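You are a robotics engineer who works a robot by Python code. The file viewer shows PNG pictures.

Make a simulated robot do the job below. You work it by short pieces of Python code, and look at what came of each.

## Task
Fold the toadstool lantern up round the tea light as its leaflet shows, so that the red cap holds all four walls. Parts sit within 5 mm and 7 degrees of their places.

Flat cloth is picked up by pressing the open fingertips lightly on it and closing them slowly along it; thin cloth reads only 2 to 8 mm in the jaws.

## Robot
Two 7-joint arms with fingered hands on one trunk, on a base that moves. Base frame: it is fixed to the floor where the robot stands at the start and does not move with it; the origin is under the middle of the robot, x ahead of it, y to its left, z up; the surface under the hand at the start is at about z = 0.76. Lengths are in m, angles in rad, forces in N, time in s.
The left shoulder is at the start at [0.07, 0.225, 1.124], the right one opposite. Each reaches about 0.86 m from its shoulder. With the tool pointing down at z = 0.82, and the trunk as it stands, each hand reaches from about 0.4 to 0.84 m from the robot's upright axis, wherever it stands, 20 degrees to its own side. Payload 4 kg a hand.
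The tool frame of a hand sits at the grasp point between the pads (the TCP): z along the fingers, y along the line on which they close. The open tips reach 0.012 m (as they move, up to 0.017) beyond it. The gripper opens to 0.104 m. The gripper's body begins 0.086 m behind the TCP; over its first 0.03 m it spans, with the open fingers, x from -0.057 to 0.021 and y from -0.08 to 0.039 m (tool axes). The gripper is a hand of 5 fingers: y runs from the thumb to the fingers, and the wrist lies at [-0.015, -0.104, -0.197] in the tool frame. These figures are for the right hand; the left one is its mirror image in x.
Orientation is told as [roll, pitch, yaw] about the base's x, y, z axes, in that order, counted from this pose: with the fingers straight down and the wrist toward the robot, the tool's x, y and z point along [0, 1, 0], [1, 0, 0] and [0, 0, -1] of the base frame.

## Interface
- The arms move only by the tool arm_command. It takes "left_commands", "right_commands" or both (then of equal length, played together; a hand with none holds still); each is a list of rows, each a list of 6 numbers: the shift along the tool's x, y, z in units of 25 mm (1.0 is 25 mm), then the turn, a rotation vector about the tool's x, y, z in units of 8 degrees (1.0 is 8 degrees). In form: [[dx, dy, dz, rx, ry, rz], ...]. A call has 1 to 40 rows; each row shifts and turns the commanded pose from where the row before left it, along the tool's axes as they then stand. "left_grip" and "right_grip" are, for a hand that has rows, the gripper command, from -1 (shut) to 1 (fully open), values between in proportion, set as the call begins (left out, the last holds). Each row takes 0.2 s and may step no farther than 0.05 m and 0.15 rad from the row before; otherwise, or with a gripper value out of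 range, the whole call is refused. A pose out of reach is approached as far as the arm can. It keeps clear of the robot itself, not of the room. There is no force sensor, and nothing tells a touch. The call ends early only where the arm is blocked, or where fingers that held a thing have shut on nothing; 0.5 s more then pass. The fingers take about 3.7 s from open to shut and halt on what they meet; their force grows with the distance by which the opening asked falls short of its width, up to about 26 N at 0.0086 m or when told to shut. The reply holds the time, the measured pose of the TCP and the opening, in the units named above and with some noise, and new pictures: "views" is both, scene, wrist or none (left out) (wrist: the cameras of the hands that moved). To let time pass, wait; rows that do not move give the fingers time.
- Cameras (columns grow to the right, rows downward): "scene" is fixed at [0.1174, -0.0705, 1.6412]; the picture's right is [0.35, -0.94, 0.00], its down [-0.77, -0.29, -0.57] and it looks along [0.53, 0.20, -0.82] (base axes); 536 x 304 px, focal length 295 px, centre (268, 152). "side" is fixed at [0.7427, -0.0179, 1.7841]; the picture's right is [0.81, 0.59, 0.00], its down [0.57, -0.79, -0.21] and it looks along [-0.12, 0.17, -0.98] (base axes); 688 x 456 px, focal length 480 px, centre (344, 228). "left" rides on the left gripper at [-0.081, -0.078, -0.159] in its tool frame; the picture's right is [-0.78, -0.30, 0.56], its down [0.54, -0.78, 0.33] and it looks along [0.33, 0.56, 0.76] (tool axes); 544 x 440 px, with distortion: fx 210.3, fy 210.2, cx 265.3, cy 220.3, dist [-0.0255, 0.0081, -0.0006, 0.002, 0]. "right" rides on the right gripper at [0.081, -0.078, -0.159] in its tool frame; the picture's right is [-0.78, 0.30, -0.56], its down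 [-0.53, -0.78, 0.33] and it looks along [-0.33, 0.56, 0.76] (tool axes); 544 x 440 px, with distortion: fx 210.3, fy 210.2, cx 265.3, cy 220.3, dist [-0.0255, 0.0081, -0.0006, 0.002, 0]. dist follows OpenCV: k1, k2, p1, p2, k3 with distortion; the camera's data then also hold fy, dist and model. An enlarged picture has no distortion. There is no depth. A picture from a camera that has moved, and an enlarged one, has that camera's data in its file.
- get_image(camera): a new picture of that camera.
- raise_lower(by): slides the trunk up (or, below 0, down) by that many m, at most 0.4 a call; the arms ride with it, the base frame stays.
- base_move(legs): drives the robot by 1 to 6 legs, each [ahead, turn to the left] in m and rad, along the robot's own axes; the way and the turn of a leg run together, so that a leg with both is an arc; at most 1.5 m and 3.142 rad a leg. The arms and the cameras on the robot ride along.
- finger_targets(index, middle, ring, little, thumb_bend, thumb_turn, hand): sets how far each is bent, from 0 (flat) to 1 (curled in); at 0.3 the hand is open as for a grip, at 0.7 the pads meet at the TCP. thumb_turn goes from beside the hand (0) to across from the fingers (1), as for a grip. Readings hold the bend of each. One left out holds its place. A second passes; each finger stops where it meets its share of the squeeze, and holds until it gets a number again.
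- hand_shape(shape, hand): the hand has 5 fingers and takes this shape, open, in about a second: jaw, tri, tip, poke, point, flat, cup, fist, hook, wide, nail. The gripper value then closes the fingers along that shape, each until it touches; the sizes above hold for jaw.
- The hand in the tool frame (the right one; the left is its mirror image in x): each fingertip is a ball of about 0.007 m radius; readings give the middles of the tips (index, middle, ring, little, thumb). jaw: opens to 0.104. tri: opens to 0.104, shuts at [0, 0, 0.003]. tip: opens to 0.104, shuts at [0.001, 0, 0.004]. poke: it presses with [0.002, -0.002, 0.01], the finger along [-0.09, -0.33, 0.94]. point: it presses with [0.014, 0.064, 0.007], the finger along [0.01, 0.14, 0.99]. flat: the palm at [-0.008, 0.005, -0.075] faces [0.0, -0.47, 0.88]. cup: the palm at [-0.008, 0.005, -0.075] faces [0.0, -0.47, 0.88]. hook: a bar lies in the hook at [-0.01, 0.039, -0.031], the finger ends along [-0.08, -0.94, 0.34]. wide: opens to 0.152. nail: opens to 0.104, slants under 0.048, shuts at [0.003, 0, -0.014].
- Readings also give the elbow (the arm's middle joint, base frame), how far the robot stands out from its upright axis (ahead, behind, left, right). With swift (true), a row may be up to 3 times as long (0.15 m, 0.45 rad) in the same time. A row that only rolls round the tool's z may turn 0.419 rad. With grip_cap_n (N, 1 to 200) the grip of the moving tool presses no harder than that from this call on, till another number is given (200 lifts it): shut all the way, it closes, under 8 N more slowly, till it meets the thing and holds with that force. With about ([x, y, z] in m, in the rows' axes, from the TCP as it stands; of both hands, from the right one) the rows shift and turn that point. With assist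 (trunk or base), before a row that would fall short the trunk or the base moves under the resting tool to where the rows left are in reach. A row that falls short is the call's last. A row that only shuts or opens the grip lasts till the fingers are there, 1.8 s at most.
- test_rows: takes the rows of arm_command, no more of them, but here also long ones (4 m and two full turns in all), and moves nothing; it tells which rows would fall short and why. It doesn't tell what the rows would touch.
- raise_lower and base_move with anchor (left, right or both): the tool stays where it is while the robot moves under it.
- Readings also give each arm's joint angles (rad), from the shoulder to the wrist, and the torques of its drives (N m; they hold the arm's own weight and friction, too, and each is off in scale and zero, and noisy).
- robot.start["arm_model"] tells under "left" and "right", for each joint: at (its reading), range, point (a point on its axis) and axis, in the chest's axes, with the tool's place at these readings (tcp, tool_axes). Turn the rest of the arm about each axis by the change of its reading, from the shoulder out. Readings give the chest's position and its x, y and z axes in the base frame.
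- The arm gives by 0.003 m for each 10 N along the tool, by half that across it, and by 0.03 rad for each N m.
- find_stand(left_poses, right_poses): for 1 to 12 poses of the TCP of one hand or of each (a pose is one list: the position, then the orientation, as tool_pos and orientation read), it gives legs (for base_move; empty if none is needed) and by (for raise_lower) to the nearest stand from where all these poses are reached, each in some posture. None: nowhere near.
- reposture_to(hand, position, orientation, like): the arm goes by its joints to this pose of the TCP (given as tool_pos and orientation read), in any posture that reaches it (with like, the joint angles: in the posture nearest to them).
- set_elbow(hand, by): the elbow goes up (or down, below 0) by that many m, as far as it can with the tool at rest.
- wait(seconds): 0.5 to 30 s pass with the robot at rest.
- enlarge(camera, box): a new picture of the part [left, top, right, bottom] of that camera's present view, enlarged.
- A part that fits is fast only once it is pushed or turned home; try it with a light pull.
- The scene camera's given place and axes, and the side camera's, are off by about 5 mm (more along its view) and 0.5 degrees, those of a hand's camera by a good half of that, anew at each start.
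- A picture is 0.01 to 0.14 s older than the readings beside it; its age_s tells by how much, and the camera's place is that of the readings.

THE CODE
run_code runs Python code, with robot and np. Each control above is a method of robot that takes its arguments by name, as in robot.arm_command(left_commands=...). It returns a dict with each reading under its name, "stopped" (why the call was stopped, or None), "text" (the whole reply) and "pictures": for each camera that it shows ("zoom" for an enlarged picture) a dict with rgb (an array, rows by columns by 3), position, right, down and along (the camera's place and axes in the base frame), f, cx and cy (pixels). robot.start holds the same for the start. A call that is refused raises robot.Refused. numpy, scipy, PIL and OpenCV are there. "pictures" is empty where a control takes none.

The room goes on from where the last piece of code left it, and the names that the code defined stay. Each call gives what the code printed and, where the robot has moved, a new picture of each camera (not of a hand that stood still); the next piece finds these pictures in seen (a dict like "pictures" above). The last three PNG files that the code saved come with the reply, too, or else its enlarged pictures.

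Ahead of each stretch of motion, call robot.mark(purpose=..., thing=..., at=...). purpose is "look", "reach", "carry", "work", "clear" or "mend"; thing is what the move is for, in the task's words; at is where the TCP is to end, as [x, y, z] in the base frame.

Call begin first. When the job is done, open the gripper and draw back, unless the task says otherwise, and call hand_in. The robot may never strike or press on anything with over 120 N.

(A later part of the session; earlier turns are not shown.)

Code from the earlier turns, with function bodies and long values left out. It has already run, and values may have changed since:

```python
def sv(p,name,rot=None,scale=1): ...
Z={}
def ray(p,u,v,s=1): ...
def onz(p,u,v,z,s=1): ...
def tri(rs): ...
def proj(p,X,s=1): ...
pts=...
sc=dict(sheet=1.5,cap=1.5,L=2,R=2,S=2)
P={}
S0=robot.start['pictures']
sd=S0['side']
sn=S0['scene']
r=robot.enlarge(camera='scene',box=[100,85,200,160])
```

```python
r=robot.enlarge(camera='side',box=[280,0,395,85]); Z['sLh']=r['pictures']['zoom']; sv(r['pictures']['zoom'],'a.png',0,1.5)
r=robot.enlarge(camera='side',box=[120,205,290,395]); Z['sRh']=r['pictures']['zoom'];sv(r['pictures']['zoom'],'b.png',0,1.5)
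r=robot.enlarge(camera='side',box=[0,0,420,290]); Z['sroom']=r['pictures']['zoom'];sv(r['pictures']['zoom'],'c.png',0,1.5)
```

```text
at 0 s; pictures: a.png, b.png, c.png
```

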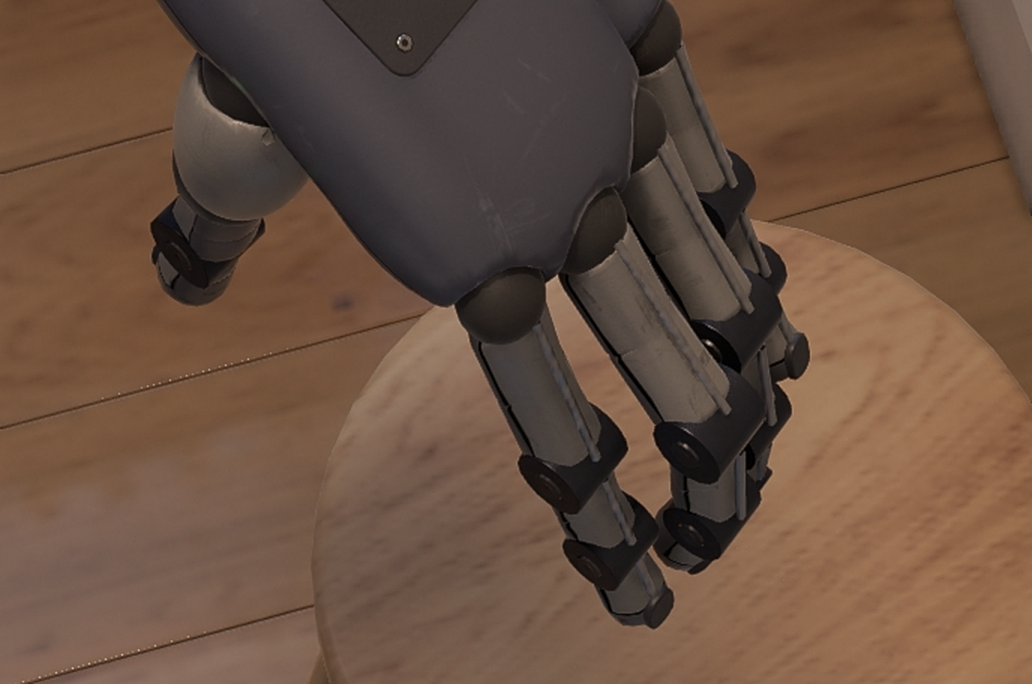

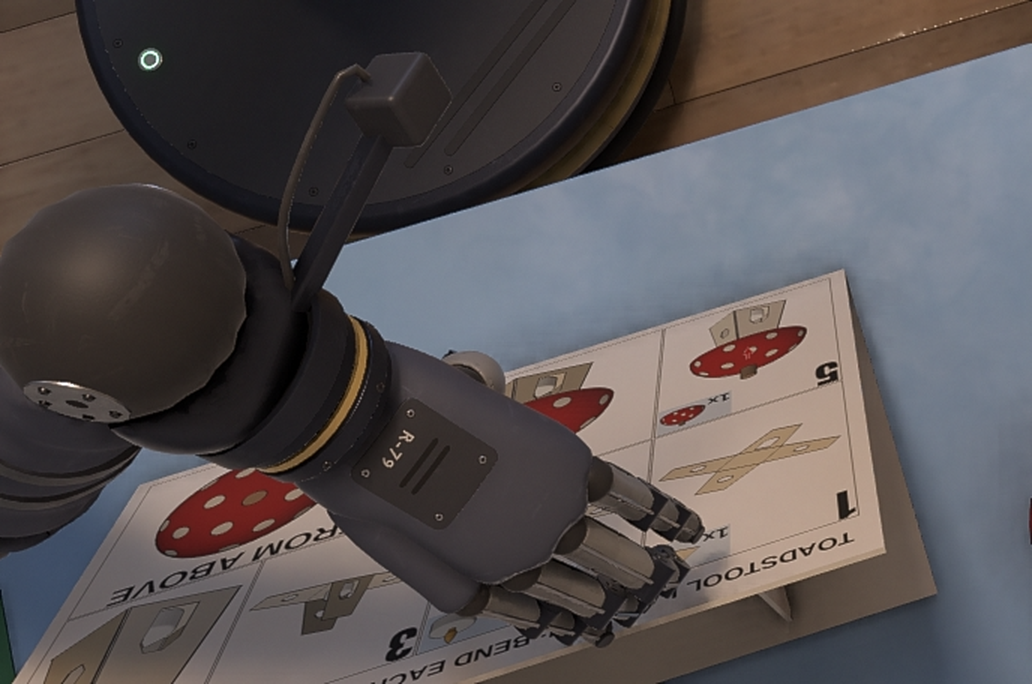

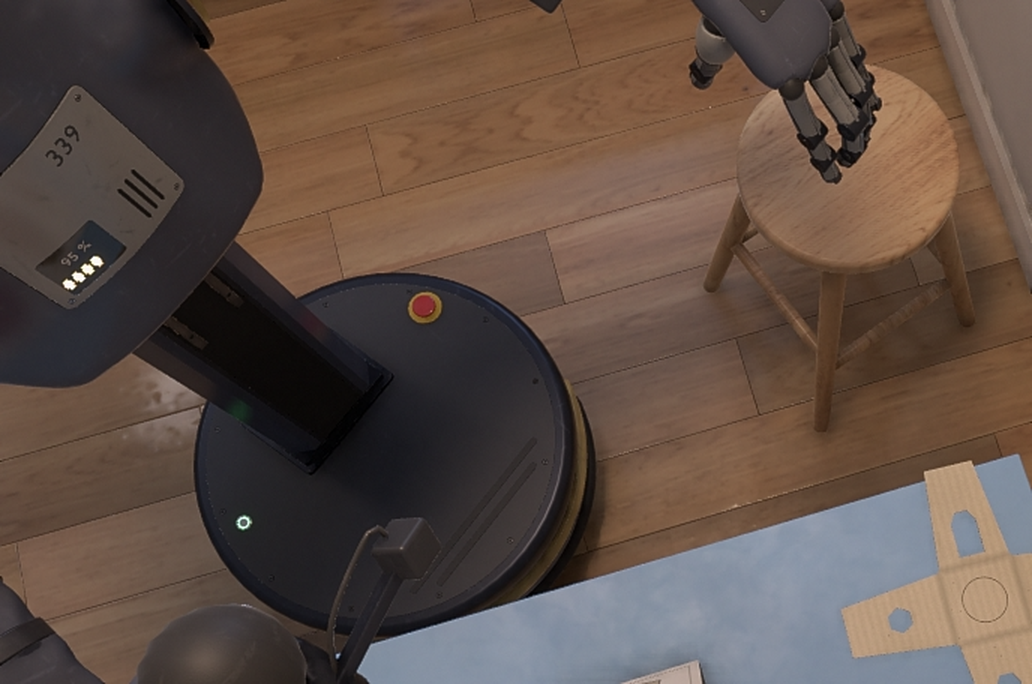

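```python
from scipy.spatial.transform import Rotation as Rot, Slerp
from scipy.optimize import least_squares
R0=np.array([[0,1,0],[1,0,0],[0,0,-1.]]).T
def ori2R(o): return Rot.from_euler('xyz',o).as_matrix()@R0
def R2ori(R): return Rot.from_matrix(R@R0.T).as_euler('xyz')
st=robot.start
pL=np.array(st['left_tool_pos']);RL=ori2R(st['left_orientation'])
J={'MCP':((500,300),(655,158),('Lf',120,210)),'PIP':((573,460),(722,218),('Lf',430,315)),'DIP':((610,541),(753,256),('Lf',570,355)),'tip':((632,595),(765,272),('Lf',630,378)),
'tMCP':((225,195),(525,395),('Lth',110,230)),'tIP':((207,243),(535,490),('Lth',380,400)),'ttip':((192,268),(541,548),('Lth',535,500))}
for k,(a,b,c) in J.items():
    x,e=tri([ray(Z['sLh'],*a,1.5),ray(Z['Sh'],*b,2),ray(Z[c[0]],c[1],c[2],1.6)])
    print(k,RL.T@(x-pL),[float(i) for i in e])
AM=st['arm_model']
def fk(h,q,full=False):
    m=AM[h];R=np.eye(3);t=np.zeros(3);pts=[];axs=[]
    for i in range(7):
        a=np.array(m['axis'][i]);a=a/np.linalg.norm(a);p=np.array(m['point'][i])
        pts.append(R@p+t);axs.append(R@a)
        th=q[i]-m['at'][i];K=np.array([[0,-a[2],a[1]],[a[2],0,-a[0]],[-a[1],a[0],0]])
        Ri=np.eye(3)+np.sin(th)*K+(1-np.cos(th))*K@K
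        t=R@(p-Ri@p)+t;R=R@Ri
    p=R@np.array(m['tcp'])+t;Rt=R@np.array(m['tool_axes']).T
    return (p,Rt,np.array(pts),np.array(axs)) if full else (p,Rt)
for h in AM:
    p,R,pt,ax=fk(h,np.zeros(7),True);print(h,p,'\n',R,'\n',np.c_[pt,ax])
import inspect
print([m for m in dir(robot) if not m.startswith('_')])
try:
    import matplotlib; print(matplotlib.__version__)
except Exception as e: print(e)
```

```text
MCP [-0.0146  0.0251 -0.0818] [0.8, 1.6, 0.8]
PIP [-0.0128  0.0408 -0.0408] [0.8, 0.2, 0.9]
DIP [-0.0117  0.0487 -0.0163] [0.1, 1.2, 1.1]
tip [-0.0102  0.0542 -0.0017] [1.5, 1.6, 1.3]
tMCP [-0.0091 -0.044  -0.0535] [4.1, 4.0, 2.3]
tIP [-0.0056 -0.0542 -0.022 ] [2.8, 3.4, 3.7]
ttip [-0.0041 -0.0617 -0.0025] [1.8, 3.0, 4.0]
left [ 0.0346  0.21   -0.8603] 
 [[ 0.      0.7987 -0.6017]
 [ 1.      0.0001  0.0002]
 [ 0.0002 -0.6017 -0.7987]] 
 [[ 0.0698  0.1549  0.0001  0.     -1.     -0.0001]
 [ 0.0698  0.2249  0.0001  1.     -0.      0.0001]
 [ 0.0698  0.2249 -0.0989 -0.0002 -0.0001  1.    ]
 [ 0.0898  0.225  -0.3298 -0.     -1.     -0.0001]
 [ 0.0698  0.225  -0.4291 -0.0001 -0.0002  1.    ]
 [ 0.0698  0.225  -0.6399 -0.     -1.     -0.0002]
 [ 0.0698  0.225  -0.6949 -0.0002 -0.0002  1.    ]]
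right [ 0.0347 -0.21   -0.8603] 
 [[-0.0001  0.7987 -0.6017]
 [ 1.      0.0002 -0.    ]
 [ 0.0001 -0.6017 -0.7987]] 
 [[ 0.0698 -0.1551  0.0001  0.     -1.     -0.0001]
 [ 0.0698 -0.2251  0.0001 -1.      0.     -0.0003]
 [ 0.0698 -0.2251 -0.0989  0.0002  0.0002 -1.    ]
 [ 0.0898 -0.2251 -0.3299  0.0001 -1.     -0.0002]
 [ 0.0699 -0.2251 -0.4291  0.0002  0.0002 -1.    ]
 [ 0.0699 -0.2251 -0.6399  0.0001 -1.     -0.0002]
 [ 0.0699 -0.225  -0.695   0.0002  0.0001 -1.    ]]
['Refused', 'start']
No module named 'matplotlib'
at 0 s; pictures: none, as the robot has not moved
```

```python
D=np.pi/180
def RT(psi,pitch=0,roll=0): return Rot.from_euler('ZYX',[psi*D,-pitch*D,roll*D]).as_matrix()@R0
def Rz(a): return Rot.from_euler('z',a).as_matrix()
C=np.array([0.7797,0.2015,0.763]); A0=-40*D
def W(u,v,z=0): return C+Rz(A0)@np.array([u,v,z])
def Wi(X): return (np.asarray(X)-C)@Rz(A0)
def ik(h,p,R,ch,hd,q0,w=0.01):
    pc=Rz(-hd)@(p-ch);Rc=Rz(-hd)@R;rg=np.array(AM[h]['range'])
    def f(q):
        a,b=fk(h,q); return np.r_[(a-pc)*5,Rot.from_matrix(b@Rc.T).as_rotvec(),w*(q-q0)]
    s=least_squares(f,np.clip(q0,rg[:,0]+1e-3,rg[:,1]-1e-3),bounds=(rg[:,0],rg[:,1]))
    return s.x,np.linalg.norm(s.fun[:6]),np.min(np.minimum(s.x-rg[:,0],rg[:,1]-s.x))
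LTL=np.array([0.7237,-0.0846,1.026]);LBL=np.array([0.6022,0.005,0.7687]);LTR=np.array([0.4725,-0.4151,1.026])
def dleaf(X):
    a=LTL-LBL;b=LTR-LTL;X=np.atleast_2d(X)-LBL
    s=np.clip(X@a/(a@a),0,1);t=np.clip(X@b/(b@b),0,1)
    return np.linalg.norm(X-np.outer(s,a)-np.outer(t,b),axis=1)
def armsph(h,q,ch,hd):
    p,R,pt,ax=fk(h,q,True);T=lambda x:Rz(hd)@x+ch
    sg=1 if h=='right' else -1
    o=[(T(pt[3]+(pt[5]-pt[3])*t),0.05) for t in np.linspace(0,1,8)]+[(T(pt[1]+(pt[3]-pt[1])*t),0.055) for t in np.linspace(0.3,1,5)]
    for x,r in [((-.015,-.07,-.152),.045),((-.015,-.04,-.125),.035),((-.015,-.01,-.10),.04),((-.015,.015,-.085),.04),((.088,-.088,-.173),.027),((.05,-.08,-.165),.015)]:
        o.append((T(p+R@(np.array(x)*[sg,1,1])),r))
    return np.array([a for a,b in o]),np.array([b for a,b in o])
def tipPose(X,R,t): return X-R@np.array(t),R
flatL=(-0.013,0.105,-0.037); pointL=(-0.014,0.063,0.0)
poses={'right':{'tea':(np.array([.943,.108,.777]),RT(10)),'teaplace':(W(0,0,.016),RT(30)),'hold':(W(0,-.05,.011),RT(40,15)),
 'back0':(W(.105,0,-.007),RT(-25)),'back1':(W(-.035,0,.065),RT(-25)),'right0':(W(0,-.10,-.007),RT(35)),'right1':(W(0,.035,.08),RT(45,30)),
 'cap':(np.array([.828,-.009,.83]),RT(-30)),'capover':(W(0,0,.2),RT(-10))},
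 'left':{'door0':tipPose(W(-.135,0,-.015),RT(-40,40),pointL),'door1':tipPose(W(0,0,.08),RT(-40,30),pointL),'hold':tipPose(W(0,.05,.008),RT(-70,15),pointL),
 'left0':tipPose(W(0,.12,-.015),RT(-85,35),pointL),'left1':tipPose(W(0,0,.08),RT(-85,25),pointL),
 'fdoor0':tipPose(W(-.135,0,-.015),RT(-40,-10),flatL),'fhold':tipPose(W(0,.05,.008),RT(-70,-20),flatL),'fleft0':tipPose(W(0,.12,-.015),RT(-85,-10),flatL),'fleft1':tipPose(W(0,0,.08),RT(-85,-15),flatL),'fleft0b':tipPose(W(0,.12,-.015),RT(-115,-15),flatL),
 'cap':(np.array([.828,-.009,.83]),RT(-60))}}
for ch,hd in [(np.array([.25,.045,1.224]),20*D),(np.array([.29,.075,1.224]),29*D)]:
  print(ch,hd)
  for h in poses:
    q=np.array(AM[h]['at'])
    for k,(p,R) in poses[h].items():
        q,e,m=ik(h,p,R,ch,hd,q);X,r=armsph(h,q,ch,hd)
        print(h,k,q.round(2),'err %.3f margin %.2f leaf %.3f wall %.3f'%(e,m,(dleaf(X)-r).min(),0.40-(Wi(X)[:,1]+r).max()),'elbow',X[0].round(2))
```

```text
[0.25  0.045 1.224] 0.3490658503988659
right tea [ 0.68  0.27 -0.68  1.15  0.18 -1.08  0.73] err 0.000 margin 0.67 leaf -0.042 wall 0.325 elbow [ 0.62 -0.14  0.98]
right teaplace [ 0.5   0.25 -0.86  1.57  0.13 -1.22  0.71] err 0.000 margin 0.65 leaf -0.024 wall 0.351 elbow [ 0.57 -0.15  0.95]
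right hold [ 0.28  0.47 -0.88  1.81 -0.04 -0.87  0.73] err 0.000 margin 0.70 leaf -0.045 wall 0.420 elbow [ 0.53 -0.24  0.94]
right back0 [ 0.55  0.05 -0.65  1.21 -0.27 -1.5   1.37] err 0.000 margin 0.45 leaf 0.015 wall 0.311 elbow [ 0.57 -0.08  0.95]
right back1 [ 0.52 -0.15 -0.78  1.41 -0.4  -1.85  1.43] err 0.000 margin 0.16 leaf 0.068 wall 0.311 elbow [ 0.53 -0.02  0.95]
right right0 [ 0.36  0.53 -0.97  1.86  0.15 -1.15  0.8 ] err 0.000 margin 0.65 leaf -0.051 wall 0.449 elbow [ 0.55 -0.25  0.95]
right right1 [ 0.44  0.42 -0.92  1.71 -0.12 -0.66  0.8 ] err 0.000 margin 0.80 leaf -0.049 wall 0.356 elbow [ 0.57 -0.21  0.95]
right cap [ 0.33  0.32 -0.45  1.81 -0.19 -1.77  1.22] err 0.000 margin 0.23 leaf -0.032 wall 0.432 elbow [ 0.54 -0.19  0.93]
right capover [ 0.99  0.18 -1.07  1.7   0.3  -2.01  1.49] err 0.001 margin 0.00 leaf -0.005 wall 0.341 elbow [ 0.67 -0.09  1.05]
left door0 [ 0.49  0.77 -1.33  1.26  0.19  0.6   0.55] err 0.001 margin 1.17 leaf 0.325 wall 0.321 elbow [0.28 0.52 1.01]
left door1 [ 0.97  0.68 -1.65  1.55  0.32  0.05  0.74] err 0.000 margin 0.91 leaf 0.278 wall 0.321 elbow [0.38 0.54 1.07]
left hold [ 1.18  0.15 -2.12  0.45 -0.07  1.01  1.2 ] err 0.001 margin 0.42 leaf 0.338 wall 0.169 elbow [0.51 0.41 1.09]
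left left0 [ 1.04  0.09 -1.99  0.13  0.02  1.22  0.89] err 0.512 margin 0.09 leaf 0.357 wall 0.155 elbow [0.5  0.39 1.05]
left left1 [ 1.23  0.12 -2.08  0.44 -0.05  1.3   1.1 ] err 0.000 margin 0.40 leaf 0.309 wall 0.163 elbow [0.52 0.41 1.1 ]
left fdoor0 [ 0.89  0.88 -1.57  1.71 -2.04  0.67  3.  ] err 0.001 margin 0.00 leaf 0.320 wall 0.322 elbow [0.32 0.57 1.08]
left fhold [ 1.11  0.23 -1.41  0.79 -1.66  1.15  2.06] err 0.001 margin 0.63 leaf 0.338 wall 0.205 elbow [0.5  0.43 1.08]
left fleft0 [ 1.13  0.01 -1.26  0.13 -1.44  1.09  1.23] err 0.262 margin 0.09 leaf 0.387 wall 0.149 elbow [0.53 0.37 1.09]
left fleft1 [ 1.19  0.26 -1.39  0.95 -1.55  1.27  1.91] err 0.000 margin 0.67 leaf 0.306 wall 0.216 elbow [0.5  0.45 1.11]
left fleft0b [ 1.17 -0.08 -1.39  0.13 -1.52  1.11  0.87] err 0.458 margin 0.09 leaf 0.361 wall 0.173 elbow [0.54 0.34 1.1 ]
left cap [ 1.09 -0.31 -1.39  0.7  -1.81  0.84  2.61] err 0.001 margin 0.09 leaf 0.068 wall 0.430 elbow [0.54 0.26 1.08]
[0.29  0.075 1.224] 0.5061454830783556
right tea [ 0.39  0.53 -0.5   1.55  0.18 -1.2   0.82] err 0.000 margin 0.81 leaf -0.033 wall 0.325 elbow [ 0.65 -0.17  0.96]
right teaplace [ 0.26  0.45 -0.72  1.88  0.06 -1.3   0.79] err 0.000 margin 0.63 leaf -0.052 wall 0.351 elbow [ 0.6  -0.16  0.93]
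right hold [-0.01  0.64 -0.71  2.05 -0.19 -0.9   0.87] err 0.000 margin 0.47 leaf -0.046 wall 0.420 elbow [ 0.56 -0.25  0.95]
right back0 [ 0.27  0.2  -0.46  1.59 -0.34 -1.62  1.33] err 0.000 margin 0.39 leaf -0.012 wall 0.311 elbow [ 0.58 -0.09  0.92]
right back1 [ 0.3  -0.02 -0.65  1.75 -0.53 -1.96  1.36] err 0.000 margin 0.05 leaf 0.045 wall 0.311 elbow [ 0.55 -0.02  0.91]
right right0 [ 0.05  0.71 -0.79  2.1   0.02 -1.16  0.91] err 0.000 margin 0.41 leaf -0.044 wall 0.449 elbow [ 0.58 -0.25  0.96]
right right1 [ 0.16  0.61 -0.75  1.99 -0.26 -0.73  0.91] err 0.000 margin 0.52 leaf -0.045 wall 0.356 elbow [ 0.6  -0.22  0.95]
right cap [ 0.01  0.44 -0.2   2.1  -0.19 -1.81  1.23] err 0.000 margin 0.20 leaf -0.043 wall 0.432 elbow [ 0.55 -0.2   0.92]
right capover [ 0.36 -0.22 -0.37  2.04 -0.71 -2.01  0.63] err 0.000 margin 0.00 leaf 0.094 wall 0.341 elbow [0.54 0.05 0.93]
left door0 [-0.02  0.08 -0.04  1.32  1.52 -1.15 -1.77] err 0.001 margin 0.48 leaf 0.325 wall 0.321 elbow [0.24 0.34 0.89]
left door1 [ 0.11 -0.14 -0.2   1.58  0.92 -1.13 -1.18] err 0.000 margin 0.26 leaf 0.278 wall 0.321 elbow [0.32 0.29 0.9 ]
left hold [ 0.76 -0.15 -0.24  0.59  0.99 -1.36 -1.67] err 0.001 margin 0.26 leaf 0.338 wall 0.169 elbow [0.48 0.38 1.  ]
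left left0 [ 0.94 -0.12 -0.14  0.13  1.21 -1.3  -2.18] err 0.476 margin 0.09 leaf 0.364 wall 0.145 elbow [0.5  0.4  1.05]
left left1 [ 1.09 -0.24 -0.21  0.03  1.15 -1.53 -2.02] err 0.053 margin 0.00 leaf 0.315 wall 0.151 elbow [0.54 0.38 1.09]
left fdoor0 [ 0.95 -0.07 -0.43  0.03  0.91 -1.36 -1.37] err 0.710 margin 0.00 leaf 0.384 wall 0.144 elbow [0.5  0.41 1.05]
left fhold [ 0.81 -0.09 -0.66  0.85  0.68 -1.47 -1.19] err 0.000 margin 0.31 leaf 0.338 wall 0.205 elbow [0.48 0.39 1.01]
left fleft0 [ 1.08 -0.2  -0.52  0.13  0.88 -1.15 -1.89] err 0.230 margin 0.09 leaf 0.392 wall 0.140 elbow [0.53 0.38 1.09]
left fleft1 [ 0.83 -0.11 -0.64  1.    0.78 -1.67 -1.34] err 0.000 margin 0.29 leaf 0.306 wall 0.216 elbow [0.49 0.39 1.02]
left fleft0b [ 1.11 -0.28 -0.67  0.13  0.83 -1.16 -2.26] err 0.432 margin 0.09 leaf 0.366 wall 0.164 elbow [0.54 0.36 1.1 ]
left cap [ 1.07 -0.4  -1.57  0.84  1.31 -0.75 -0.38] err 0.079 margin 0.00 leaf 0.077 wall 0.422 elbow [0.54 0.3  1.08]
at 0 s; pictures: none, as the robot has not moved
```

```python
def Ry_(a): c,s=np.cos(a),np.sin(a); return np.array([[c,0,s],[0,1,0],[-s,0,c]])
def Rz(a): c,s=np.cos(a),np.sin(a); return np.array([[c,-s,0],[s,c,0],[0,0,1.]])
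ZC={h:fk(h,np.zeros(7),True) for h in AM}
def aik(h,p,R,ch,hd,sw):
    sg=1 if h=='left' else -1
    p0,Rt0,pt,ax=ZC[h];Sx=pt[1];wt=Rt0.T@(pt[5]-p0)
    pc=Rz(-hd)@(p-ch);Rc=Rz(-hd)@R;Wc=pc+Rc@wt;d=Wc-Sx;L=np.linalg.norm(d)
    a=np.hypot(.02,.33);b=np.hypot(.02,.31)
    if L>a+b-0.003: return None
    q4=np.arccos((L*L-a*a-b*b)/(2*a*b))+np.arctan2(.02,.33)+np.arctan2(.02,.31)
    e0=np.array([.02,0,-.33]);w0=e0+Ry_(-q4)@np.array([-.02,0,-.31])
    n0=w0/np.linalg.norm(w0);m0=e0-n0*(e0@n0);m0/=np.linalg.norm(m0)
    n=d/L;dn=np.array([-0.3,0,-1.]);dn-=n*(dn@n);dn/=np.linalg.norm(dn);out=np.cross(n,dn)*sg
    m=dn*np.cos(sw)+out*np.sin(sw)
    Rs=np.c_[n,m,np.cross(n,m)]@np.c_[n0,m0,np.cross(n0,m0)].T
    e=Rot.from_matrix(Rs).as_euler('YXZ');Rw=(Rs@Ry_(-q4)).T@Rc@Rt0.T
    f=Rot.from_matrix(Rw).as_euler('ZYZ')
    q=np.array([-e[0],sg*e[1],sg*e[2],q4,sg*f[0],-f[1],sg*f[2]])
    rg=np.array(AM[h]['range']);T=lambda x:Rz(hd)@x+ch
    return q,np.min(np.minimum(q-rg[:,0],rg[:,1]-q)),T(Sx),T(Sx+Rs@e0),T(Wc)
for sw in range(0,100,10):
    print(sw,aik('left',pL,RL,np.array([0,0,1.124]),0,sw*D)[0].round(2),aik('right',np.array(st['right_tool_pos']),R0,np.array([0,0,1.124]),0,sw*D)[0].round(2))
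def scan(h,p,R,ch,hd):
    s=''
    for sw in range(-20,100,10):
        r=aik(h,p,R,ch,hd,sw*D)
        if r is None: return 'far'
        q,m,Sx,E,Wr=r
        X=np.r_[np.linspace(Sx,E,6),np.linspace(E,Wr,8)];c=dleaf(X).min()-0.055
        s+=('  lim' if m<0 else ' %4d'%(1000*c))
    return s+'  L=%.2f'%np.linalg.norm(Wr-Sx)
for ch,hd in [(np.array([.30,.135,1.30]),0*D),(np.array([.32,.13,1.30]),-15*D)]:
  print(ch,hd/D)
  for h in poses:
    for k,(p,R) in poses[h].items(): print('%5s %9s'%(h,k),scan(h,p,R,ch,hd))
```

```text
0 [ 0.88  0.46  0.19  2.16  0.6  -2.4   0.16] [ 0.98 -0.21 -0.06  1.74 -0.2  -2.09  0.03]
10 [ 0.85  0.61  0.11  2.16  0.8  -2.3   0.33] [ 1.   -0.08 -0.18  1.74 -0.01 -2.1   0.19]
20 [ 0.84  0.76  0.03  2.16  0.95 -2.18  0.46] [ 1.03  0.05 -0.29  1.74  0.18 -2.09  0.35]
30 [ 0.84  0.91 -0.07  2.16  1.08 -2.05  0.56] [ 1.07  0.17 -0.42  1.74  0.36 -2.05  0.5 ]
40 [ 0.88  1.05 -0.18  2.16  1.18 -1.9   0.63] [ 1.14  0.29 -0.55  1.74  0.52 -2.    0.63]
50 [ 0.97  1.2  -0.36  2.16  1.27 -1.75  0.69] [ 1.21  0.39 -0.69  1.74  0.68 -1.92  0.76]
60 [ 1.22  1.33 -0.68  2.16  1.35 -1.6   0.73] [ 1.31  0.48 -0.85  1.74  0.82 -1.82  0.86]
70 [ 1.87  1.41 -1.42  2.16  1.42 -1.45  0.76] [ 1.43  0.56 -1.03  1.74  0.94 -1.72  0.95]
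80 [ 2.66  1.36 -2.29  2.16  1.49 -1.29  0.78] [ 1.58  0.62 -1.22  1.74  1.06 -1.6   1.02]
90 [ 3.    1.24 -2.7   2.16  1.56 -1.13  0.79] [ 1.73  0.65 -1.43  1.74  1.16 -1.48  1.09]
[0.3   0.135 1.3  ] 0.0
right       tea    66   55   44   33   24   15    8    3    0    0    0    5  L=0.60
right  teaplace   lim  116  107   94   82   71   61   48   34   24   21   27  L=0.51
right      hold    49   49   49   49   45   41   37   34   29   16    6    5  L=0.48
right     back0   lim  117  104   91   80   70   61   52   45   41   40   42  L=0.58
right     back1   lim  lim  197  175  150  125  104   87   75   68   67   75  L=0.52
right    right0    55   55   55   55   52   48   44   40   29   13    5    7  L=0.46
right    right1    81   76   71   65   56   49   42   36   26   14    9   11  L=0.49
right       cap    53   47   42   35   27   19   13    8    4    0    0    1  L=0.47
right   capover   lim  lim  lim  161  128   98   74   55   43   47   69  102  L=0.45
 left     door0   394  408  418  424  426  426  426  426  lim  lim  lim  lim  L=0.54
 left     door1   341  349  352  352  352  352  352  352  352  352  352  352  L=0.44
 left      hold   360  379  397  412  424  433  437  438  438  438  438  438  L=0.56
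 left     left0 far
 left     left1   355  375  395  412  425  434  439  439  439  439  439  439  L=0.55
 left    fdoor0   380  393  400  401  401  401  401  401  401  401  401  401  L=0.41
 left     fhold   329  349  368  383  393  396  396  396  396  396  396  396  L=0.52
 left    fleft0   409  419  429  439  449  458  466  472  478  482  485  487  L=0.62
 left    fleft1   321  344  365  382  391  392  392  392  392  392  392  392  L=0.49
 left   fleft0b far
 left       cap   lim  lim  128  128  128  128  128  128  128  128  128  128  L=0.57
[0.32 0.13 1.3 ] -14.999999999999998
right       tea   lim  lim  lim  lim   48   44   41   39   37   36   36   37  L=0.63
right  teaplace   lim  lim  112  104   93   83   75   68   60   55   51   50  L=0.55
right      hold    49   49   49   49   47   44   40   37   35   32   29   25  L=0.50
right     back0   lim  lim  lim  lim  lim   92   86   81   78   76   74   75  L=0.61
right     back1   lim  lim  lim  lim  lim  157  138  123  111  104  102  104  L=0.56
right    right0    55   55   55   55   54   50   47   44   41   38   27   24  L=0.49
right    right1   lim   78   74   69   62   55   49   44   39   35   32   31  L=0.52
right       cap   lim   49   44   40   33   25   19   14   10    8    7    7  L=0.50
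right   capover   lim  lim  lim  lim  157  129  106   88   75   71   83  107  L=0.48
 left     door0   368  388  404  416  423  426  426  426  lim  lim  lim  lim  L=0.53
 left     door1   337  348  352  352  352  352  352  352  352  352  352  352  L=0.41
 left      hold   331  359  384  405  422  433  438  438  438  438  438  438  L=0.51
 left     left0 far
 left     left1   325  355  383  406  424  435  439  439  439  439  439  439  L=0.50
 left    fdoor0   lim  386  397  401  401  401  401  401  401  401  401  401  L=0.39
 left     fhold   308  336  362  381  393  396  396  396  396  396  396  396  L=0.46
 left    fleft0   353  375  399  423  444  462  476  486  492  496  498  499  L=0.57
 left    fleft1   298  330  360  382  392  392  392  392  392  392  392  392  L=0.43
 left   fleft0b   367  380  394  409  422  435  446  455  462  468  472  475  L=0.62
 left       cap   127  128  128  128  128  128  128  128  128  128  128  128  L=0.50
at 0 s; pictures: none, as the robot has not moved
```

```python
print('stool feet',onz(Z['sroom'],822,426,0,1.5),onz(Z['sroom'],712,285,0,1.5))
CMD={h:[np.array(st[h+'_tool_pos']),R0.copy()] for h in ('left','right')}
LOG=[];last=st
def meas(r,h): return np.array(r[h+'_tool_pos']),ori2R(r[h+'_orientation'])
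def sync(r,hs=('left','right')):
    for h in hs: CMD[h]=list(meas(r,h))
def rows_from(h,ps):
    p,R=CMD[h];o=[]
    for p2,R2 in ps:
        o.append([float(x) for x in np.r_[R.T@(p2-p)/0.025,Rot.from_matrix(R.T@R2).as_rotvec()/(8*D)]]);p,R=p2,R2
    return o
from scipy.interpolate import PchipInterpolator
def path(h,wps,v=0.03,w=0.11,n=None,start=None):
    wps=[tuple(start or CMD[h])]+list(wps)
    Pp=np.array([a for a,b in wps]);Rr=Rot.from_matrix([b for a,b in wps])
    c=[max(np.linalg.norm(Pp[i+1]-Pp[i])/v,(Rr[i].inv()*Rr[i+1]).magnitude()/w,1e-3) for i in range(len(wps)-1)]
    s=np.r_[0,np.cumsum(c)]
    if n is None: n=int(np.ceil(s[-1]*1.25))+1
    vel=np.minimum(1,np.minimum(np.arange(n)+1,n-np.arange(n))/max(1.5,0.22*n+0.5));t=np.minimum(np.cumsum(vel)/vel.sum()*s[-1],s[-1])
    return list(zip(PchipInterpolator(s,Pp)(t),Slerp(s,Rr)(t).as_matrix()))
def show(r,hs=('left','right')):
    print('t',r['time'],'stopped',r['stopped'],'chest',r['chest position'])
    for h in hs:
        p,R=meas(r,h)
        print(h,'pos',p,'err mm',(1000*(p-CMD[h][0])).round(1),'rot err deg',(Rot.from_matrix(R@CMD[h][1].T).as_rotvec()/D).round(2),'w',r[h+'_grip_width'],r[h+'_shape'],'bend',r[h+'_bend'])
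        print('   q',r[h+'_joint angles'],'tq',r[h+'_joint torques'],'elbow',r[h+'_elbow'])
        print('   tips',r[h+'_fingertips'])
def go(left=None,right=None,test=False,**kw):
    global last
    n=max(len(x) for x in (left,right) if x);a={}
    for h,ps in (('left',left),('right',right)):
        if ps: a[h+'_commands']=rows_from(h,list(ps)+[ps[-1]]*(n-len(ps)))
    if test:
        print(n,'rows:',robot.test_rows(**a)['text']);return
    r=robot.arm_command(**a,**kw);last=r;LOG.append(r)
    hs=[h for h,ps in (('left',left),('right',right)) if ps]
    for h,ps in (('left',left),('right',right)):
        if ps: CMD[h]=[np.array(ps[-1][0]),np.array(ps[-1][1])]
    show(r,hs)
    if r['stopped']: print(r['text'][:700]); sync(r,hs)
    return r
def chest(r): a=np.array(r['chest axes']);return np.array(r['chest position']),np.arctan2(a[0][1],a[0][0])
def leafclear(r,h='right'):
    X,rr=armsph(h,np.array(r[h+'_joint angles']),*chest(r));return (dleaf(X)-rr).min()
robot.mark(purpose='reach',thing='tea light',at=[0.943,0.108,0.777])
r=robot.raise_lower(by=0.15,anchor='both');last=r;show(r);sync(r)
pr=path('right',[(np.array([0.53,0.03,1.02]),RT(-5))])
go(right=pr,test=True)
print(leafclear(r))
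```

```text
stool feet [0.4266 0.4482 0.    ] [0.1309 0.5407 0.    ]
t 2.8 stopped None chest [0.0007, 0.0003, 1.2744]
left pos [0.4571 0.335  1.0595] err mm [-0.1  0.3 -0.7] rot err deg [-0.06  0.06 -0.06] w 0.1038 jaw bend [0.3, 0.3, 0.3, 0.3, 0.3, 0.97]
   q [0.227, 1.044, -0.023, 2.26, 0.895, -1.534, 0.592] tq [8.65, 9.47, 5.94, 1.74, -0.33, 0.5, 0.03] elbow [0.1285, 0.5097, 1.115]
   tips [[-0.0069, 0.0583, 0.0021], [0.0108, 0.059, 0.004], [0.0279, 0.0596, 0.0004], [0.0421, 0.057, -0.0189], [-0.0001, -0.0594, 0.0012]]
right pos [ 0.5948 -0.1289  1.0391] err mm [ 0.   0.5 -1.8] rot err deg [ 0.    0.   -0.06] w 0.1036 jaw bend [0.3, 0.3, 0.3, 0.3, 0.3, 0.97]
   q [0.791, 0.344, -0.602, 1.799, 0.368, -1.714, 0.646] tq [13.56, 0.6, 4.55, 6.86, -0.19, 0.39, -0.27] elbow [0.3085, -0.3241, 1.0645]
   tips [[0.0055, 0.058, 0.0034], [-0.0109, 0.0594, 0.0041], [-0.0276, 0.0584, -0.0004], [-0.0428, 0.0567, -0.0193], [0.0001, -0.0595, 0.0022]]
9 rows: every row is in reach
right fingertips at the last pose, as now bent (base frame): [[0.588, 0.03, 1.018], [0.588, 0.013, 1.017], [0.586, -0.004, 1.021], [0.583, -0.019, 1.04], [0.471, 0.034, 1.019]]
0.07254537697950988
at 3 s; pictures: scene, side
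```

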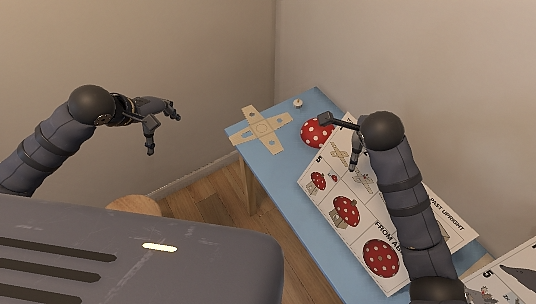

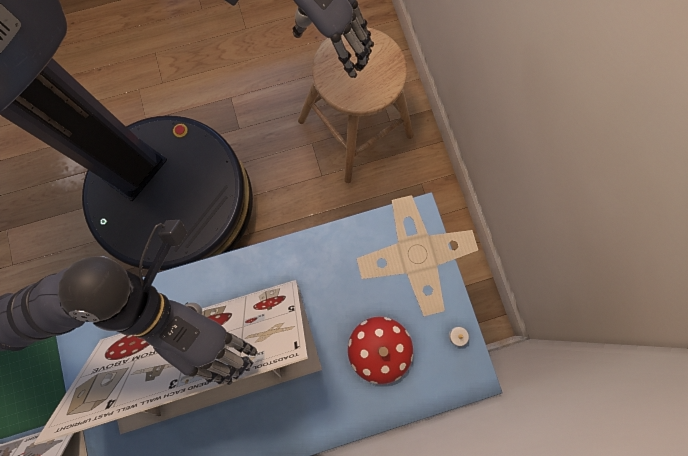

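```python
r=go(right=pr)
def simlegs(legs,x=0,y=0,th=0,n=20):
    o=[]
    for a,t in legs:
        for i in range(n):
            x+=a/n*np.cos(th+t/n/2);y+=a/n*np.sin(th+t/n/2);th+=t/n;o.append((x,y,th))
    return np.array(o)
legs=[[0.05,0.49],[0.24,0.0],[0.055,-0.58]]
tr=simlegs(legs);print(tr[-1])
cl=[];wl=[]
for x,y,th in tr:
    X,rr=armsph('right',np.array(r['right_joint angles']),np.array([x,y,1.274]),th);cl.append((dleaf(X)-rr).min())
    X,rr=armsph('left',np.array(r['left_joint angles']),np.array([x,y,1.274]),th);wl.append(0.39-(Wi(X)[:,1]+rr).max())
print(min(cl),min(wl),np.hypot(tr[:,0]-.4266,tr[:,1]-.448).min()-.27-.016)
g=robot.enlarge(camera='right',box=[30,60,300,270]);Z['R2']=g['pictures']['zoom'];sv(Z['R2'],'a.png',0,2);print(g.keys())
```

```text
t 4.9 stopped None chest [0.0007, 0.0006, 1.2741]
right pos [0.5298 0.0293 1.0201] err mm [-0.2 -0.7  0.1] rot err deg [ 0.05 -0.12 -0.16] w 0.1036 jaw bend [0.3, 0.3, 0.3, 0.3, 0.3, 0.97]
   q [0.956, 0.129, -1.07, 1.772, 0.319, -1.848, 1.189] tq [12.71, -3.27, 5.31, 6.48, -0.48, 0.07, -0.24] elbow [0.3462, -0.2498, 1.0916]
   tips [[0.0055, 0.058, 0.0034], [-0.0109, 0.0594, 0.0041], [-0.0276, 0.0584, -0.0004], [-0.0428, 0.0567, -0.0193], [0.0001, -0.0595, 0.0022]]
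[ 0.3129  0.1357 -0.09  ]
0.01992626437398754 0.1294324145450892 0.04631083616359201
dict_keys(['stopped', 'text', '1.97 times; it has an f, cx and cy of its own', 'pictures'])
at 5 s; pictures: scene, right, side, a.png
```

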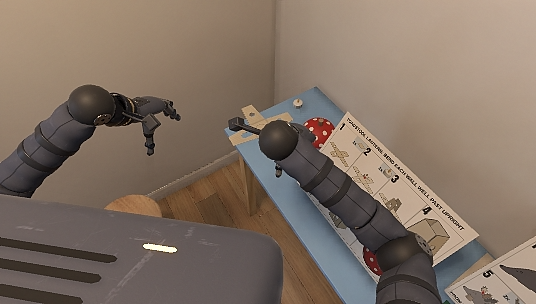

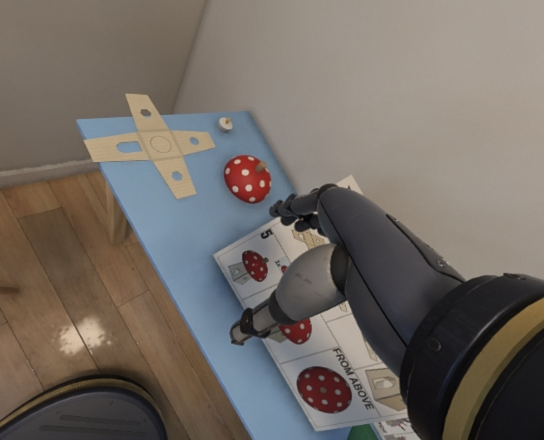

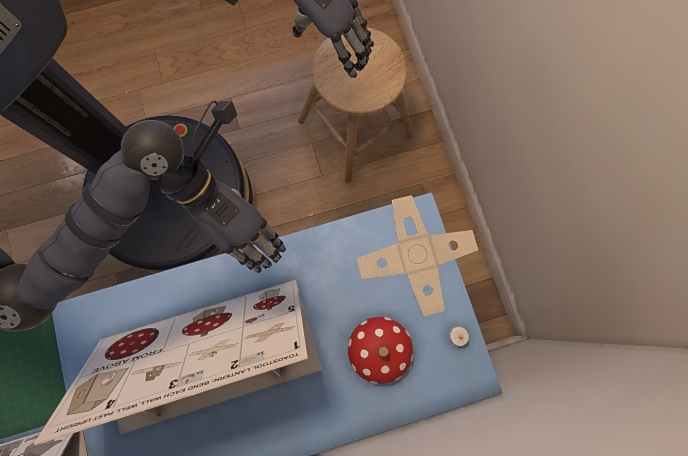

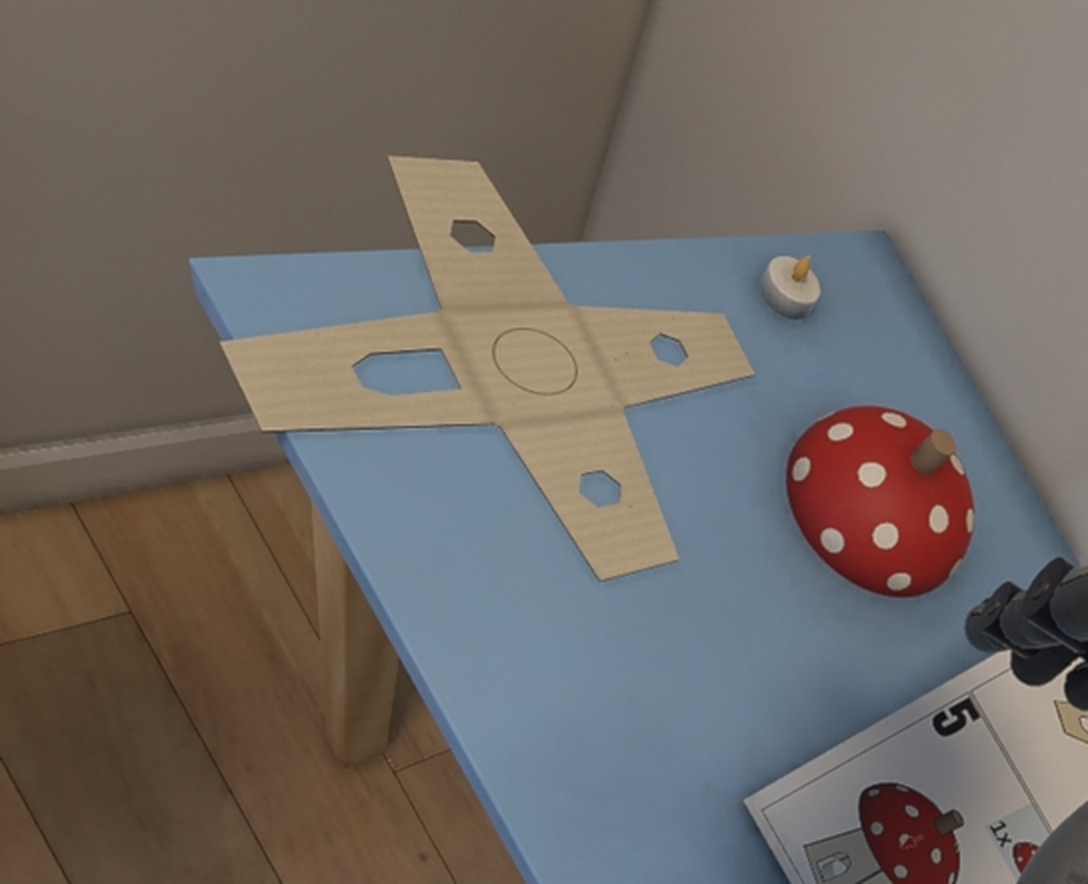

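```python
def swivel(r,h):
    p,R=meas(r,h);q=np.array(r[h+'_joint angles'])
    return min(range(-30,120),key=lambda s:np.linalg.norm(aik(h,p,R,*chest(r),s*D)[0]-q))
print(swivel(last,'left'),swivel(last,'right'))
poses['right']['tea']=(np.array([.943,.108,.777]),RT(-20))
poses['right']['teaplace']=(W(0,0,.016),RT(10))
poses['right']['hold']=(W(0,-.05,.011),RT(25,10))
poses['right']['cap']=(np.array([.828,-.009,.83]),RT(-45))
for ch,hd in [(np.array([.345,.13,1.274]),-15*D),(np.array([.37,.125,1.274]),-22*D)]:
  print(ch,hd/D,np.hypot(ch[0]-.4266,ch[1]-.448)-.286,'table edge',Wi(ch)[0]+.122)
  for h in poses:
    for k,(p,R) in poses[h].items(): print('%5s %9s'%(h,k),scan(h,p,R,ch,hd))
g=robot.enlarge(camera='side',box=[30,275,320,450]);sv(g['pictures']['zoom'],'a.png',163,1.5)
```

```text
51 59
[0.345 0.13  1.274] -14.999999999999998 0.042302543395569825 table edge -0.16504020533123215
right       tea   lim  lim  lim  lim  lim   53   46   41   37   34   34   36  L=0.62
right  teaplace   lim  lim  130  117  104   90   73   54   39   29   24   25  L=0.52
right      hold    90   90   88   83   78   72   64   44   24    9    0   -2  L=0.47
right     back0   lim  lim  lim   90   79   69   59   50   43   38   36   37  L=0.58
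right     back1   lim  lim  lim  lim  150  126  104   87   74   67   64   68  L=0.53
right    right0    55   55   55   55   51   47   43   39   20    5   -5   -6  L=0.46
right    right1   lim   76   71   64   55   47   40   33   19    6   -1    0  L=0.49
right       cap   lim   65   55   46   37   26   17   10    4   -5   -3    0  L=0.49
right   capover   lim  lim  lim  lim  131  102   77   58   44   40   54   83  L=0.46
 left     door0   344  370  392  409  420  426  426  426  426  lim  lim  lim  L=0.50
 left     door1   331  345  352  352  352  352  352  352  352  352  352  352  L=0.38
 left      hold   310  343  374  400  420  433  438  438  438  438  438  438  L=0.48
 left     left0 far
 left     left1   304  338  371  401  422  435  439  439  439  439  439  439  L=0.47
 left    fdoor0   lim  377  393  401  401  401  401  401  401  401  401  401  L=0.36
 left     fhold   289  323  354  379  393  396  396  396  396  396  396  396  L=0.43
 left    fleft0   329  355  384  414  441  464  480  489  489  489  489  489  L=0.54
 left    fleft1   lim  315  352  379  392  392  392  392  392  392  392  392  L=0.39
 left   fleft0b   335  356  377  400  423  443  458  470  477  482  484  485  L=0.58
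 left       cap   lim  128  128  128  128  128  128  128  128  128  128  128  L=0.47
[0.37  0.125 1.274] -22.0 0.04192157599035784 table edge -0.14267515620482502
right       tea   lim  lim  lim  lim  lim  lim  lim  lim  lim  lim  lim  lim  L=0.62
right  teaplace   lim  lim  132  119  107   92   77   58   43   33   27   27  L=0.52
right      hold    90   90   89   84   79   73   65   48   28   12    2   -1  L=0.47
right     back0   lim  lim  lim  lim  lim   71   62   53   46   41   39   40  L=0.59
right     back1   lim  lim  lim  lim  lim  lim  109   92   79   71  lim  lim  L=0.53
right    right0    55   55   55   55   52   47   43   40   24    7   -3   -7  L=0.46
right    right1   lim   77   72   65   57   49   41   34   22    9    0    0  L=0.49
right       cap   lim  lim   57   47   38   28   19   11    5   -2   -2    0  L=0.49
right   capover   lim  lim  lim  lim  lim  lim   82   62   48   42   54   81  L=0.47
 left     door0   296  326  355  379  399  414  422  426  426  426  lim  lim  L=0.51
 left     door1   lim  339  350  352  352  352  352  352  352  352  352  352  L=0.36
 left      hold   289  324  359  390  414  429  437  438  438  438  438  438  L=0.46
 left     left0   384  395  407  417  427  435  441  445  448  449  450  451  L=0.62
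 left     left1   284  320  358  391  417  432  439  439  439  439  439  439  L=0.44
 left    fdoor0   lim  lim  lim  392  401  401  401  401  401  401  401  401  L=0.35
 left     fhold   273  312  347  375  391  396  396  396  396  396  396  396  L=0.40
 left    fleft0   306  336  367  401  433  449  452  452  452  452  452  452  L=0.51
 left    fleft1   lim  304  345  377  391  392  392  392  392  392  392  392  L=0.36
 left   fleft0b   309  335  362  390  416  435  446  450  452  452  452  452  L=0.55
 left       cap   127  128  128  128  128  128  128  128  128  128  128  128  L=0.43
at 5 s; pictures: a.png
```

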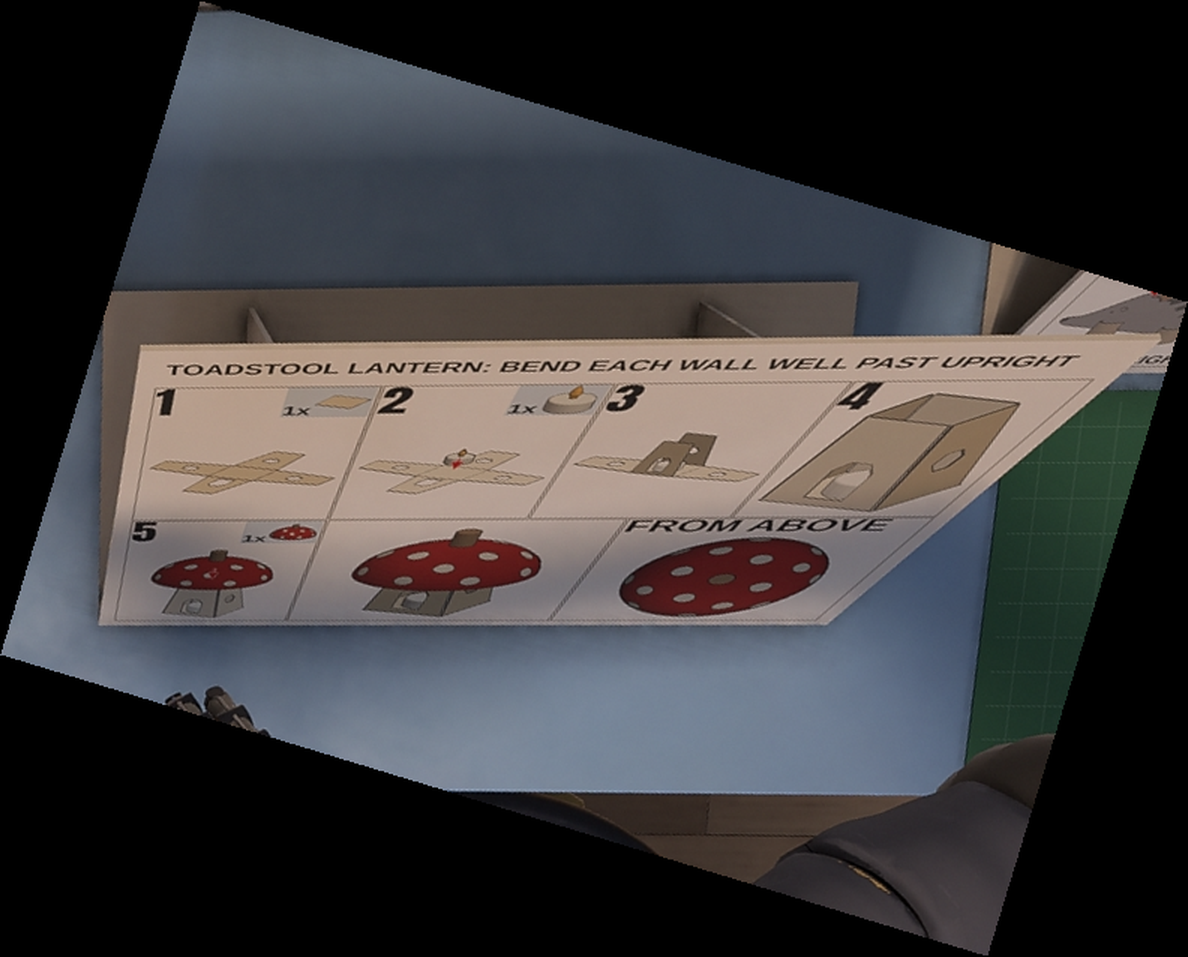

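```python
s=least_squares(lambda x:simlegs([[0.05,x[0]],[x[1],0],[0.05,-0.14-x[0]]])[-1,:2]-[0.30,0.145],[0.5,0.24]).x
legs=[[0.05,float(s[0])],[float(s[1]),0.0],[0.05,float(-0.14-s[0])]];print(legs)
ch,hd=np.array([.30,.145,1.274]),-0.14
for k,(p,R) in poses['right'].items(): print('%9s'%k,scan('right',p,R,ch,hd))
r=robot.base_move(legs=legs);last=r;LOG.append(r);sync(r);show(r);print(r['robot x, y, heading'],leafclear(r))
print({k:v for k,v in r['pictures']['scene'].items() if k!='rgb'})
```

```text
[[0.05, 0.5388069438973407], [0.23803078894473792, 0.0], [0.05, -0.6788069438973408]]
      tea   lim  lim  lim   80   73   66   60   55   52   51   51   52  L=0.62
 teaplace   lim  lim  134  121  109   95   83   66   52   43   38   40  L=0.52
     hold    90   90   89   84   79   75   67   57   39   25   16   13  L=0.47
    back0   lim  lim  108   96   85   75   67   59   53   49   47   48  L=0.59
    back1   lim  lim  lim  182  159  134  113   96   84   77   75   78  L=0.53
   right0    55   55   55   55   52   48   44   41   35   21   11   10  L=0.46
   right1   lim   77   72   66   58   50   44   38   32   22   15   15  L=0.49
      cap   lim   67   57   48   39   31   23   16   11    7    6    8  L=0.50
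  capover   lim  lim  lim  lim  138  110   86   68   55   51   65   93  L=0.46
t 10.2 stopped None chest [0.3012, 0.1435, 1.2734]
left pos [0.7999 0.4124 1.0613] err mm [0. 0. 0.] rot err deg [0. 0. 0.] w 0.1038 jaw bend [0.3, 0.3, 0.3, 0.3, 0.3, 0.97]
   q [0.23, 1.045, -0.023, 2.262, 0.897, -1.538, 0.595] tq [7.77, 9.92, 6.68, 1.82, -0.35, 0.7, -0.05] elbow [0.4974, 0.631, 1.115]
   tips [[-0.0069, 0.0583, 0.0021], [0.0108, 0.059, 0.004], [0.0279, 0.0596, 0.0004], [0.0421, 0.057, -0.0189], [-0.0001, -0.0594, 0.0012]]
right pos [0.8293 0.0986 1.0208] err mm [0. 0. 0.] rot err deg [0. 0. 0.] w 0.1036 jaw bend [0.3, 0.3, 0.3, 0.3, 0.3, 0.97]
   q [0.955, 0.129, -1.066, 1.773, 0.318, -1.848, 1.185] tq [13.05, -3.42, 5.37, 6.12, -0.49, 0.06, -0.26] elbow [0.6077, -0.1519, 1.092]
   tips [[0.0055, 0.058, 0.0034], [-0.0109, 0.0594, 0.0041], [-0.0276, 0.0584, -0.0004], [-0.0428, 0.0567, -0.0193], [0.0001, -0.0595, 0.0022]]
[0.3023, 0.1393, -0.143] 0.028119513697098482
{'position': array([ 0.1174, -0.0705,  1.6412]), 'right': array([ 0.3507, -0.9365,  0.    ]), 'down': array([-0.7701, -0.2884, -0.569 ]), 'along': array([ 0.5328,  0.1996, -0.8223]), 'f': 294.7, 'cx': 268.0, 'cy': 152.0, 'age_s': 0.052}
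at 10 s; pictures: scene, right, left, side
```

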